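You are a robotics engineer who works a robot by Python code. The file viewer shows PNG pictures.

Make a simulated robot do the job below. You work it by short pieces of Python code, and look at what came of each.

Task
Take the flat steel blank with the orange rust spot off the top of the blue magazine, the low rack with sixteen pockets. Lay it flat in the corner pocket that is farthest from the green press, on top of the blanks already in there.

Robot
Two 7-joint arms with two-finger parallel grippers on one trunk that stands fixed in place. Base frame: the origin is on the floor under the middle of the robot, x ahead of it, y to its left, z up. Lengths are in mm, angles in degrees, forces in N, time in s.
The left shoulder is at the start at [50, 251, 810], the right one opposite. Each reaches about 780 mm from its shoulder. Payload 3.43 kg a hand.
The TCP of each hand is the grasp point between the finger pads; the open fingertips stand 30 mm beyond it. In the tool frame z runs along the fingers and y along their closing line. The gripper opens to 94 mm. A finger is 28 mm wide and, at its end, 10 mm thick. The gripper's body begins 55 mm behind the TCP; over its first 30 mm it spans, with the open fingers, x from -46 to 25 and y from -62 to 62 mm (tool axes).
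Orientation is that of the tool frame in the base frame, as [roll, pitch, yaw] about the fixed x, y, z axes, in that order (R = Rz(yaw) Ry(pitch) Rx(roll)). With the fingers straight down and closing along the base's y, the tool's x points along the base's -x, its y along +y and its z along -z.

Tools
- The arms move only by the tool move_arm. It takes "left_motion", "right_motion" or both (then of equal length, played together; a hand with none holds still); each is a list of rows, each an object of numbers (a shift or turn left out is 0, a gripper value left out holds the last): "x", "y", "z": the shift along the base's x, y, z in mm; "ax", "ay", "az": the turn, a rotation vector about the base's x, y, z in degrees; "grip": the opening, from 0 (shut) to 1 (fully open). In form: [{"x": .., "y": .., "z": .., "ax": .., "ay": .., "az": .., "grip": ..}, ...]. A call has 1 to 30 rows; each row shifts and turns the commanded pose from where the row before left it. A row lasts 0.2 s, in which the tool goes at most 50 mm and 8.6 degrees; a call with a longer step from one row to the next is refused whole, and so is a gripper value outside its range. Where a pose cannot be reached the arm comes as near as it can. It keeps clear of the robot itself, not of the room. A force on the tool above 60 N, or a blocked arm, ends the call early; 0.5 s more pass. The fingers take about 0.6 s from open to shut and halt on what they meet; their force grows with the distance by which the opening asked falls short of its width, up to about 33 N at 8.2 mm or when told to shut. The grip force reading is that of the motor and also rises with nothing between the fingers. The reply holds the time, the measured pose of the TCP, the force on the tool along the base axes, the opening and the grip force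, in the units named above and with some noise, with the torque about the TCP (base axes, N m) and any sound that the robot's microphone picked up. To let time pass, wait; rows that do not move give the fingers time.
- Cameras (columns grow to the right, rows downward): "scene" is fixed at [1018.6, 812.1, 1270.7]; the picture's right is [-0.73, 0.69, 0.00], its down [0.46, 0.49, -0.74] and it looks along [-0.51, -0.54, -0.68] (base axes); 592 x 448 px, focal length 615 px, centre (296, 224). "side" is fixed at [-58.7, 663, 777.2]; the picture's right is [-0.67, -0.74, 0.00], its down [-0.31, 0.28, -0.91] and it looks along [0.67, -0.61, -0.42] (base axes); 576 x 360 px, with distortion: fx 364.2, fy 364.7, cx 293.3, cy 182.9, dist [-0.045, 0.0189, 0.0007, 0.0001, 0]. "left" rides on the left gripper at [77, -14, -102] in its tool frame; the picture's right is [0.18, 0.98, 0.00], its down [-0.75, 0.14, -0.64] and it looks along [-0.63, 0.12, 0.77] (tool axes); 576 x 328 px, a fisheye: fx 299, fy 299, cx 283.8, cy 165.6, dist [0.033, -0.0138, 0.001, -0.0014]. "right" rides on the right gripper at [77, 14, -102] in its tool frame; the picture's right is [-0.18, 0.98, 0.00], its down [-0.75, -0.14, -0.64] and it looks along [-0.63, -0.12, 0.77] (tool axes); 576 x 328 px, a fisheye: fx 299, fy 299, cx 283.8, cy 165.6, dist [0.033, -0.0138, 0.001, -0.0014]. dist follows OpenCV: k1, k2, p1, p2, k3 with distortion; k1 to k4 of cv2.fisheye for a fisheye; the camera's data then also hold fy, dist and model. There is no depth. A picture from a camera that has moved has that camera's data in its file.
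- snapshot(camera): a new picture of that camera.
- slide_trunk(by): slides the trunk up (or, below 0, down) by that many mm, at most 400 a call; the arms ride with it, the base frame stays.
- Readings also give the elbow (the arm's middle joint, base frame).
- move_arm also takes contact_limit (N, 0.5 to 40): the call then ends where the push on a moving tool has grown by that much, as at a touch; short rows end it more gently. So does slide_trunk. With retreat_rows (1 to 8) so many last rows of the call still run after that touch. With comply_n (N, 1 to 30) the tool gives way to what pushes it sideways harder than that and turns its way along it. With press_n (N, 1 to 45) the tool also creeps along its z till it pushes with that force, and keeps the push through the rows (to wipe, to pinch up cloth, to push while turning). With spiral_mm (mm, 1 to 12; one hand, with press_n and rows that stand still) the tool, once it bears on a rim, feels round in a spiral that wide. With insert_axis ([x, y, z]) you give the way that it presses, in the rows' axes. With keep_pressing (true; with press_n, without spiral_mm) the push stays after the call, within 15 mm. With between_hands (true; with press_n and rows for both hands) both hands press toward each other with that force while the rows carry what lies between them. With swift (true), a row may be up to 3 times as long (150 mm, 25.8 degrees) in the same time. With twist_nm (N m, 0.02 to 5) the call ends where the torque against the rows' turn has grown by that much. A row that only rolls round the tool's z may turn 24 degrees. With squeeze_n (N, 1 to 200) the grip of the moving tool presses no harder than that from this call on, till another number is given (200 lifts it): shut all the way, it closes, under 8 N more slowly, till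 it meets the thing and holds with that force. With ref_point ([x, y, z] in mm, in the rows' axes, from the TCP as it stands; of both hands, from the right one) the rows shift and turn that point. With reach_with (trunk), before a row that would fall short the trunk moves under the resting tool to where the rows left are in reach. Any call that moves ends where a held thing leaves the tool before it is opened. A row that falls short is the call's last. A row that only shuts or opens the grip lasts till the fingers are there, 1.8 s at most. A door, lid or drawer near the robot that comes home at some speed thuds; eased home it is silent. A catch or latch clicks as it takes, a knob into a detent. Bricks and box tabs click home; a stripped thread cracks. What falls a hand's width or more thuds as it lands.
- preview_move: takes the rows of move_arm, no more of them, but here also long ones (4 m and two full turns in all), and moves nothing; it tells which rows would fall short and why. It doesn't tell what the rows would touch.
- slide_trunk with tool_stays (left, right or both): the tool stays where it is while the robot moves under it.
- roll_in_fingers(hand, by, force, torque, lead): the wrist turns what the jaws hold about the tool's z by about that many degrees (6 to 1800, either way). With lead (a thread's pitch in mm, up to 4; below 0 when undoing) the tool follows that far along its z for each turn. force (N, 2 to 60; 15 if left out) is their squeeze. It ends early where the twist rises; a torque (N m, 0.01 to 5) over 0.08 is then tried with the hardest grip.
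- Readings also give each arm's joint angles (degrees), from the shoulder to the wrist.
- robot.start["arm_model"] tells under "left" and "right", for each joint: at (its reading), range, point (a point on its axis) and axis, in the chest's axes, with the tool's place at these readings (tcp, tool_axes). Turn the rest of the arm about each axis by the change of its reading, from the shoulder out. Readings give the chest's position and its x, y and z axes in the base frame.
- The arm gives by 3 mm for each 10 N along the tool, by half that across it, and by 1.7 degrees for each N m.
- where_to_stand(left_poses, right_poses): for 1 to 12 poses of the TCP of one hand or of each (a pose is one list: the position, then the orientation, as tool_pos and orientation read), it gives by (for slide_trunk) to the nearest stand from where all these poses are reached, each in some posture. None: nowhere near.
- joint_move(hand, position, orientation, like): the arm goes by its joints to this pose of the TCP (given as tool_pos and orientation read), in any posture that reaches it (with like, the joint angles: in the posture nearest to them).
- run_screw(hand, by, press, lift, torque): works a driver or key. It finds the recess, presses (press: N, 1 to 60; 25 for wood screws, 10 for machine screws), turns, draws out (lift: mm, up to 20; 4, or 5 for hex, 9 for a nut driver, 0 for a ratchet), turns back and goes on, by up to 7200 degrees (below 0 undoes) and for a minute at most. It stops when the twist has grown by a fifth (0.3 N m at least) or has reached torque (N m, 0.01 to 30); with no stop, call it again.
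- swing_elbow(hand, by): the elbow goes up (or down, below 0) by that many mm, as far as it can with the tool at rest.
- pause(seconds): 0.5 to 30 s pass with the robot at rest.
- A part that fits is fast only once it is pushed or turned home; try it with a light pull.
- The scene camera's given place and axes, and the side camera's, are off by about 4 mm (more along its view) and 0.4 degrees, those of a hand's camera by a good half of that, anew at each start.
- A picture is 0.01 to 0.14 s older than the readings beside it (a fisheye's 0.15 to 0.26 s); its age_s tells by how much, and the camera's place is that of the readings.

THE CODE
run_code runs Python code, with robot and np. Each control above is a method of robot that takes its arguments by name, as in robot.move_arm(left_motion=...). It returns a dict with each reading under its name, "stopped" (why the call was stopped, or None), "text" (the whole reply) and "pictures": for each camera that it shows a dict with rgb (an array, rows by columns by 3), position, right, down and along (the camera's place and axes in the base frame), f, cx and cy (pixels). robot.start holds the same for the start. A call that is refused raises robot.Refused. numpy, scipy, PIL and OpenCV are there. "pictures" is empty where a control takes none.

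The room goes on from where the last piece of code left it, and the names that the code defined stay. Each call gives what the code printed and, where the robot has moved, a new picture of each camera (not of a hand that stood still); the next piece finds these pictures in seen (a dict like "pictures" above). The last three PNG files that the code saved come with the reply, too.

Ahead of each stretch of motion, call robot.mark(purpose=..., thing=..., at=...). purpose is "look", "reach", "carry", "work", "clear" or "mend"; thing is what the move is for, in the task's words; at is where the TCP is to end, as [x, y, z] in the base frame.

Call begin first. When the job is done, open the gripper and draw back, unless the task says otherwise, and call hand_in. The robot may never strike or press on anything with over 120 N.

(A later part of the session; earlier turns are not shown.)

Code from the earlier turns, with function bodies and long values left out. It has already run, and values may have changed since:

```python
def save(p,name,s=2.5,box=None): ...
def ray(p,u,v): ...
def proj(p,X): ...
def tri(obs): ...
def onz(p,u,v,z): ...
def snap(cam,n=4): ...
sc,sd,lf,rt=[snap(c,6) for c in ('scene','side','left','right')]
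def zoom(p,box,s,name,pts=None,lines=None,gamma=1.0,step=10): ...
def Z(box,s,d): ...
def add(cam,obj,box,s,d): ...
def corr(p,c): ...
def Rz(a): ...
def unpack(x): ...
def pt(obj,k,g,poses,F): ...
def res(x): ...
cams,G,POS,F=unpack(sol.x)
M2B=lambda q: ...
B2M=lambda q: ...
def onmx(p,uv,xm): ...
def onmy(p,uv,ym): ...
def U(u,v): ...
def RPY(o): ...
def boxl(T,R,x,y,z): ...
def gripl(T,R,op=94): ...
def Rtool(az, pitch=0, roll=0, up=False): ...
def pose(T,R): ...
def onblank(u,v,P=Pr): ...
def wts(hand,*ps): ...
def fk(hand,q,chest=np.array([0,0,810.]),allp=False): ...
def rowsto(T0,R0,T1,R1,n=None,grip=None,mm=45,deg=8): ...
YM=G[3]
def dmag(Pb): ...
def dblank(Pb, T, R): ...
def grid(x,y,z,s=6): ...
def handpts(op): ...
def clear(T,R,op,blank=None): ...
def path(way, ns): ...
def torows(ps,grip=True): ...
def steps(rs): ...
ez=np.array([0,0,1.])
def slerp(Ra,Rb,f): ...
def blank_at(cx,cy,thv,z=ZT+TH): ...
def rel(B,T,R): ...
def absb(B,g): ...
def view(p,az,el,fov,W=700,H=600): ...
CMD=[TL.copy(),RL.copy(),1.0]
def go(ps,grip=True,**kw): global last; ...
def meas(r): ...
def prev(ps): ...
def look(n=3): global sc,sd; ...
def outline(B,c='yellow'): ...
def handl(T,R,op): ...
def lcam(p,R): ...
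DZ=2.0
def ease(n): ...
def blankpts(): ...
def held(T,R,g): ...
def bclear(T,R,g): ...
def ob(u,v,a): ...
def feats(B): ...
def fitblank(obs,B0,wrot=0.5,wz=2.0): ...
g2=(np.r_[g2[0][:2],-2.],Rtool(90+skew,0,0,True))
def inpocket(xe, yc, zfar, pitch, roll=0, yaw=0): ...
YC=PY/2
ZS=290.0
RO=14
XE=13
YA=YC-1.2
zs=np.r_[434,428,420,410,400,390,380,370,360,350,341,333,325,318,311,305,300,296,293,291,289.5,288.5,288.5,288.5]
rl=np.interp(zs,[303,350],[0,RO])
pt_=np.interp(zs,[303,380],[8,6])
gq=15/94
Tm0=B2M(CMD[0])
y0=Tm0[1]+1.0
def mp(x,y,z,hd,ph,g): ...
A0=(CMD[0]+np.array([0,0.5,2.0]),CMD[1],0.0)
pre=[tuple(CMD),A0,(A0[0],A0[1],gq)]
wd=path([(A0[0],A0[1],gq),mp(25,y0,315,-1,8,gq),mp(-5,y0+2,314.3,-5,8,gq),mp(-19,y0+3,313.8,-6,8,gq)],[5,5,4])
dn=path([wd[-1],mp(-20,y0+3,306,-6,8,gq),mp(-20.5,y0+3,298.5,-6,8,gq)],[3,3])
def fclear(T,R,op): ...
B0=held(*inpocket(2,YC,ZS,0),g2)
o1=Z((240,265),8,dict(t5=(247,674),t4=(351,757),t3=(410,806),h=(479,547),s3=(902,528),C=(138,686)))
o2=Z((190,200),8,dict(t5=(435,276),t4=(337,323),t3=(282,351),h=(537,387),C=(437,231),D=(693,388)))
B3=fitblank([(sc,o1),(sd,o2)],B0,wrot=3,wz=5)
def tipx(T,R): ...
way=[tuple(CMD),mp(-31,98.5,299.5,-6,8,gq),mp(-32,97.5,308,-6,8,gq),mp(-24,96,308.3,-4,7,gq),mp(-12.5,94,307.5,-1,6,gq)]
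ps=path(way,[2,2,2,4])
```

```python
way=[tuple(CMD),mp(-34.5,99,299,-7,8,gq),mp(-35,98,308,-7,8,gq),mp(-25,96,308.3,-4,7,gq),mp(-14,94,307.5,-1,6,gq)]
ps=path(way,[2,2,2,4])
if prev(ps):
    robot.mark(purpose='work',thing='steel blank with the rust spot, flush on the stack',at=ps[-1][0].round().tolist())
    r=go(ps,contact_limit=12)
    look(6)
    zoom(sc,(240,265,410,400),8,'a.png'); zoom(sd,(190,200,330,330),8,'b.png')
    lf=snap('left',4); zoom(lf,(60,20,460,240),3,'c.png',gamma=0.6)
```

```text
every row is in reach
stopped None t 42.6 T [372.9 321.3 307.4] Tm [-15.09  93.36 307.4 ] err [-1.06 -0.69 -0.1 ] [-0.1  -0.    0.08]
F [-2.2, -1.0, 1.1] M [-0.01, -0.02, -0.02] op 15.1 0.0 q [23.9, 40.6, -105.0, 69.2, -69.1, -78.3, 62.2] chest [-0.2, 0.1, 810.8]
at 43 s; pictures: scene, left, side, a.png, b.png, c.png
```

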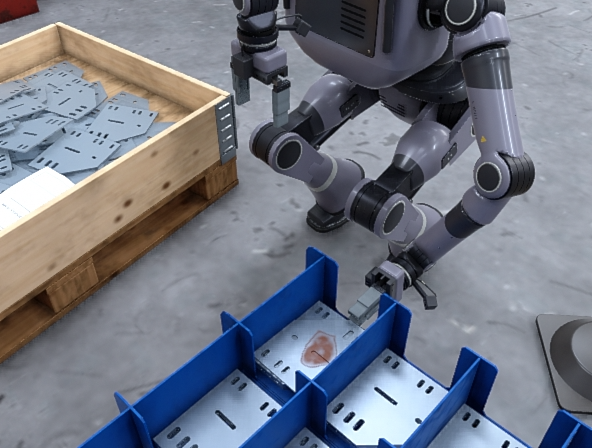

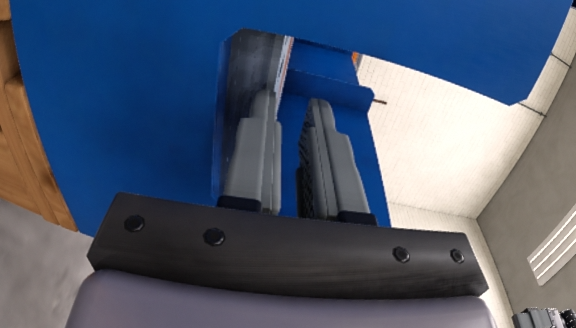

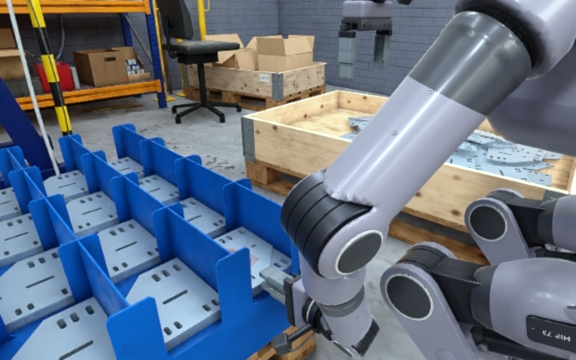

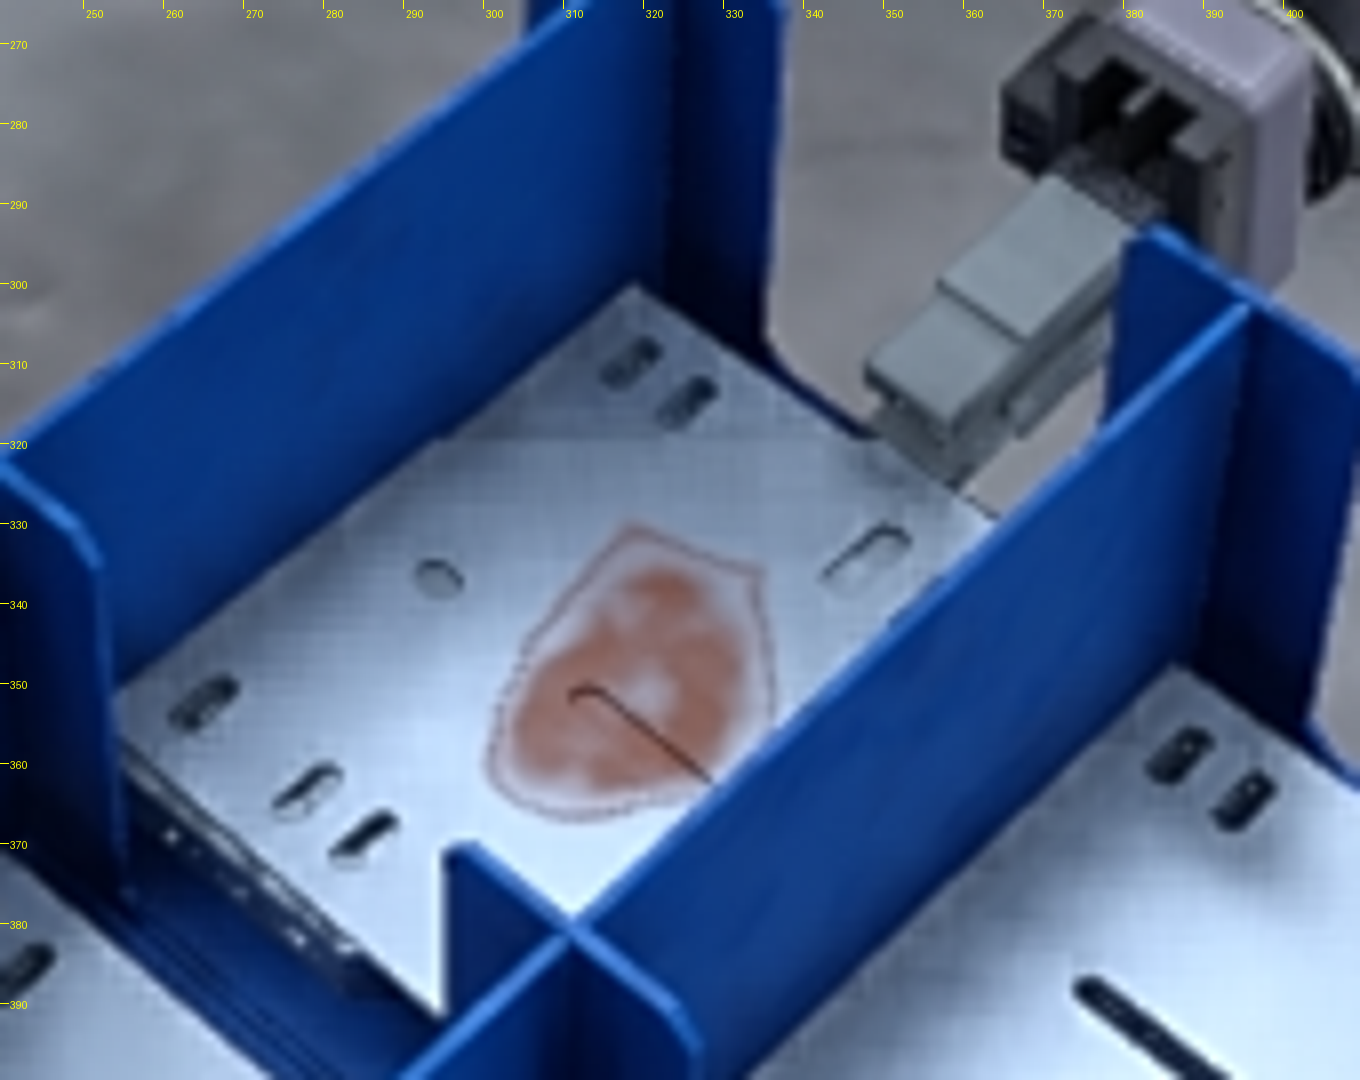

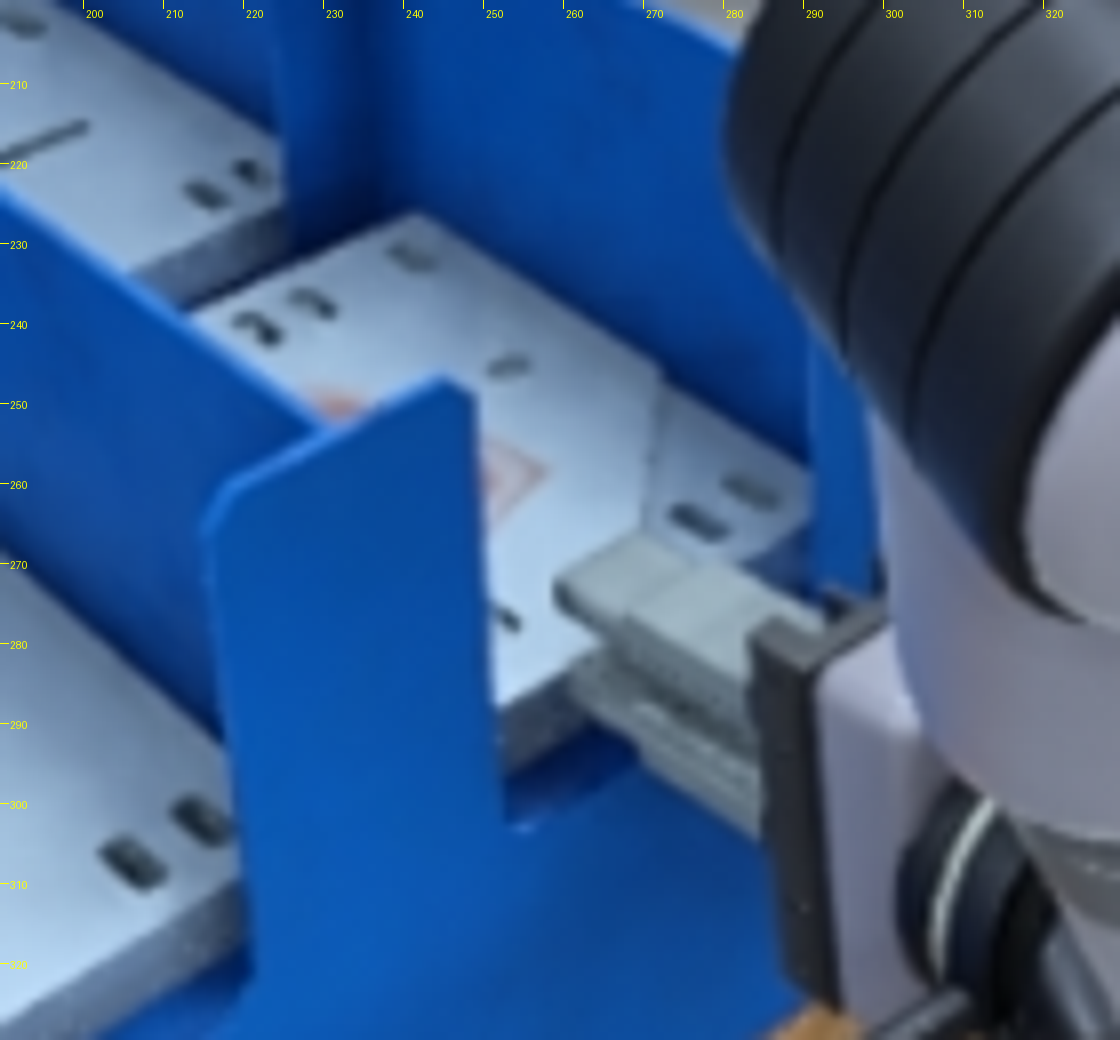

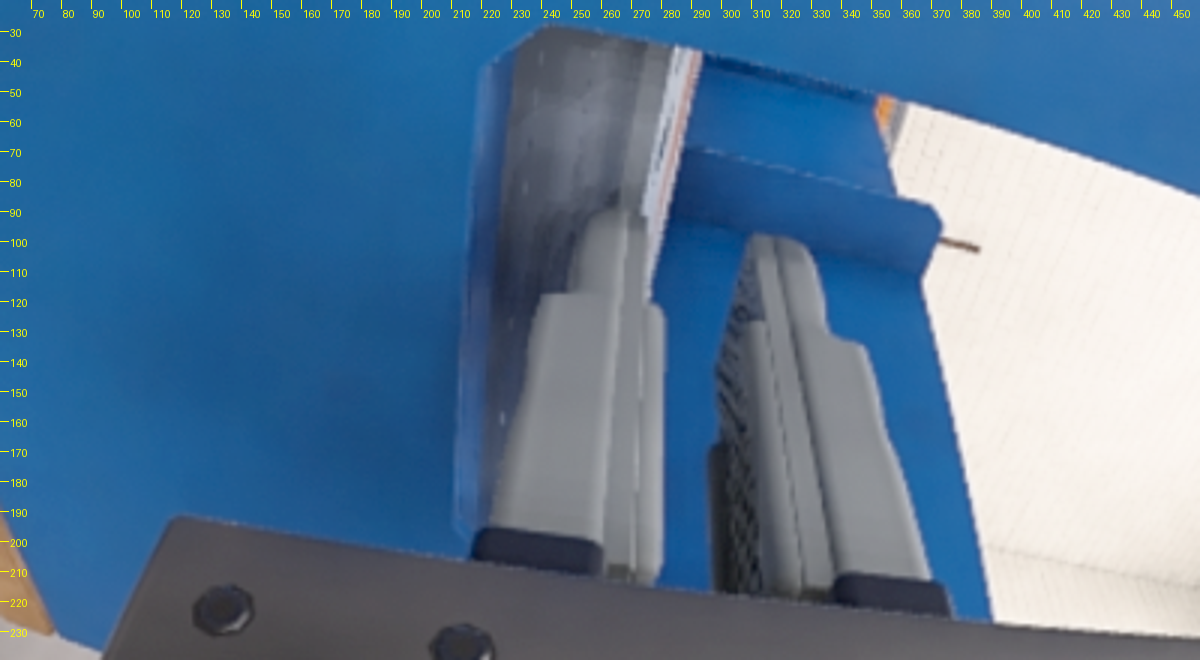

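```python
ps=path([tuple(CMD),mp(-28,97,316,-5,7,gq),mp(-42,108,390,-9,12,0.3),mp(-60,130,540,-12,22,1.0)],[2,3,6])
print(steps(torows(ps)),[min(clear(p[0],p[1],94*p[2]).values()) for p in ps])
if prev(ps):
    robot.mark(purpose='clear',thing='corner pocket of the magazine',at=ps[-1][0].round().tolist())
    r=go(ps)
    look(6)
    Bf=held(*inpocket(14,YC,ZS,0),g2)
    zoom(sc,(240,265,410,400),8,'a.png',pts=feats(Bf)); zoom(sd,(190,200,330,330),8,'b.png',pts=feats(Bf))
```

```text
(np.float64(29.236488450893038), np.float64(2.3316849797403854)) [2, 10, 17, 28, 25, 23, 24, 27, 34, 47, 64, 83]
every row is in reach
stopped None t 45.2 T [324.3 355.7 540.8] Tm [-61.93 130.11 540.8 ] err [-1.94  0.02  0.8 ] [ 0.1  -0.02 -0.22]
F [-0.3, 0.8, -0.6] M [-0.01, 0.01, -0.04] op 93.4 0.1 q [41.2, 96.9, -103.3, 135.4, -61.3, -45.6, 39.2] chest [-0.2, 0.1, 811.0]
at 45 s; pictures: scene, left, side, a.png, b.png
```

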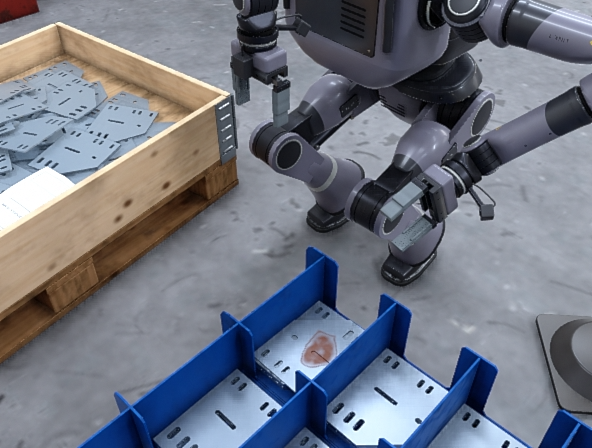

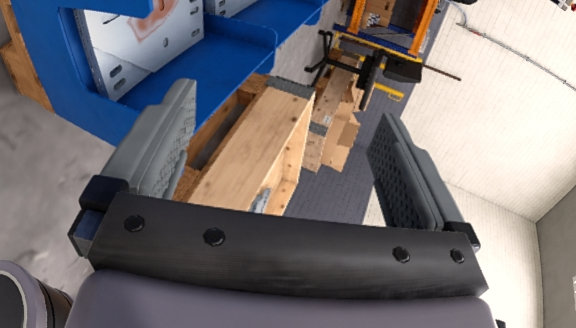

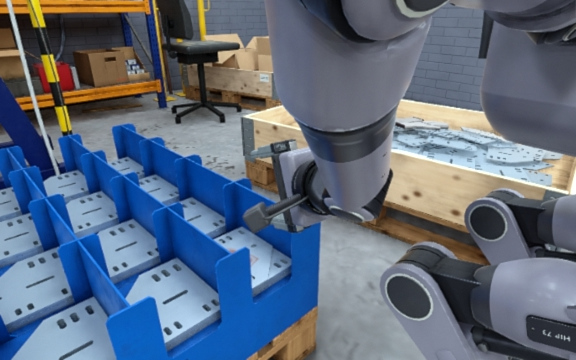

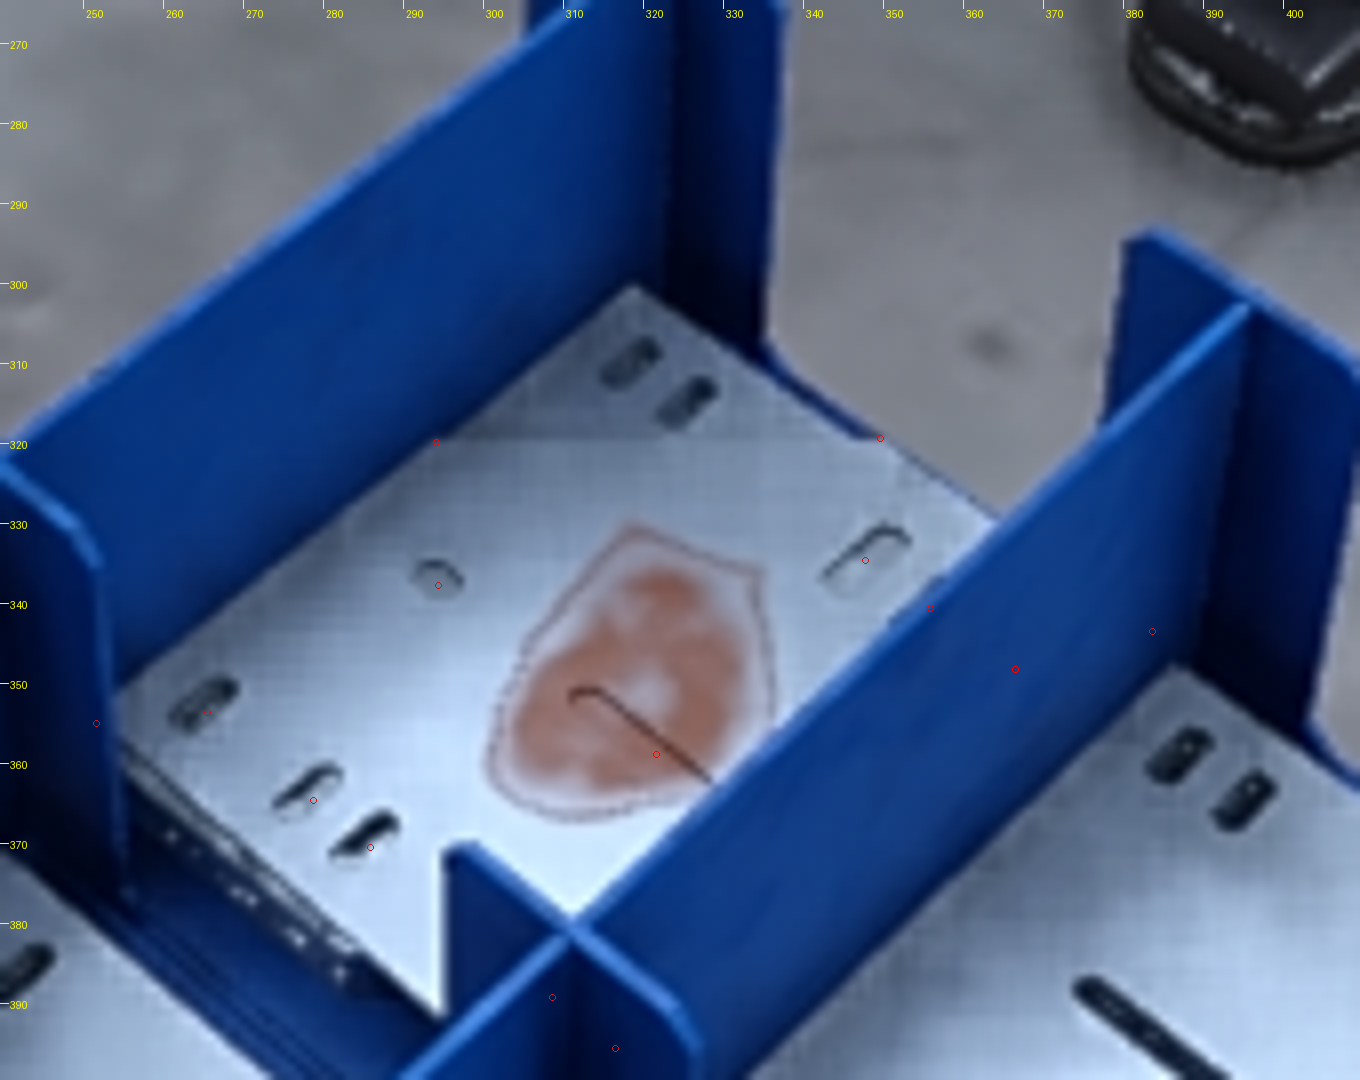

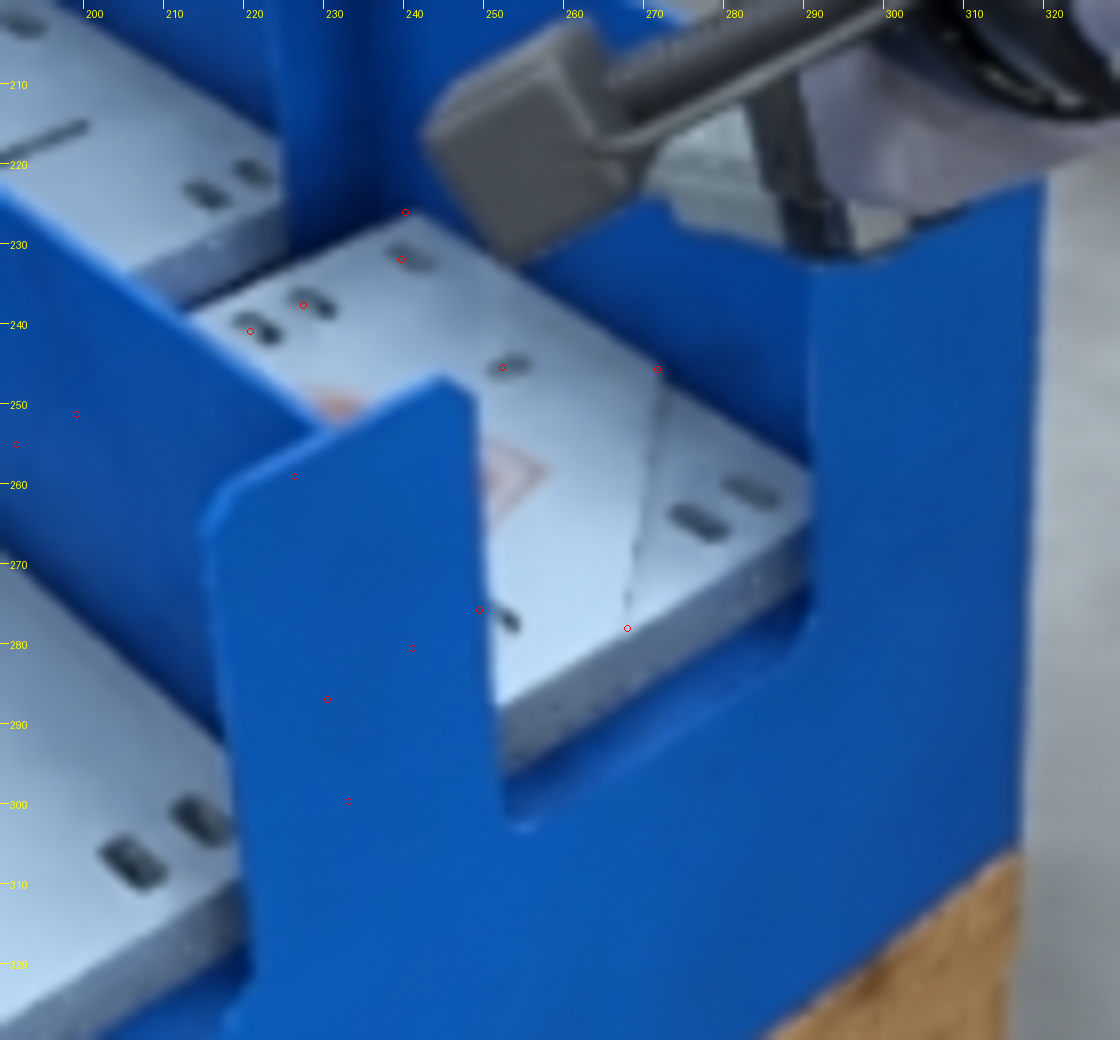

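Request:
hand_in()

```text
Handed in.
```

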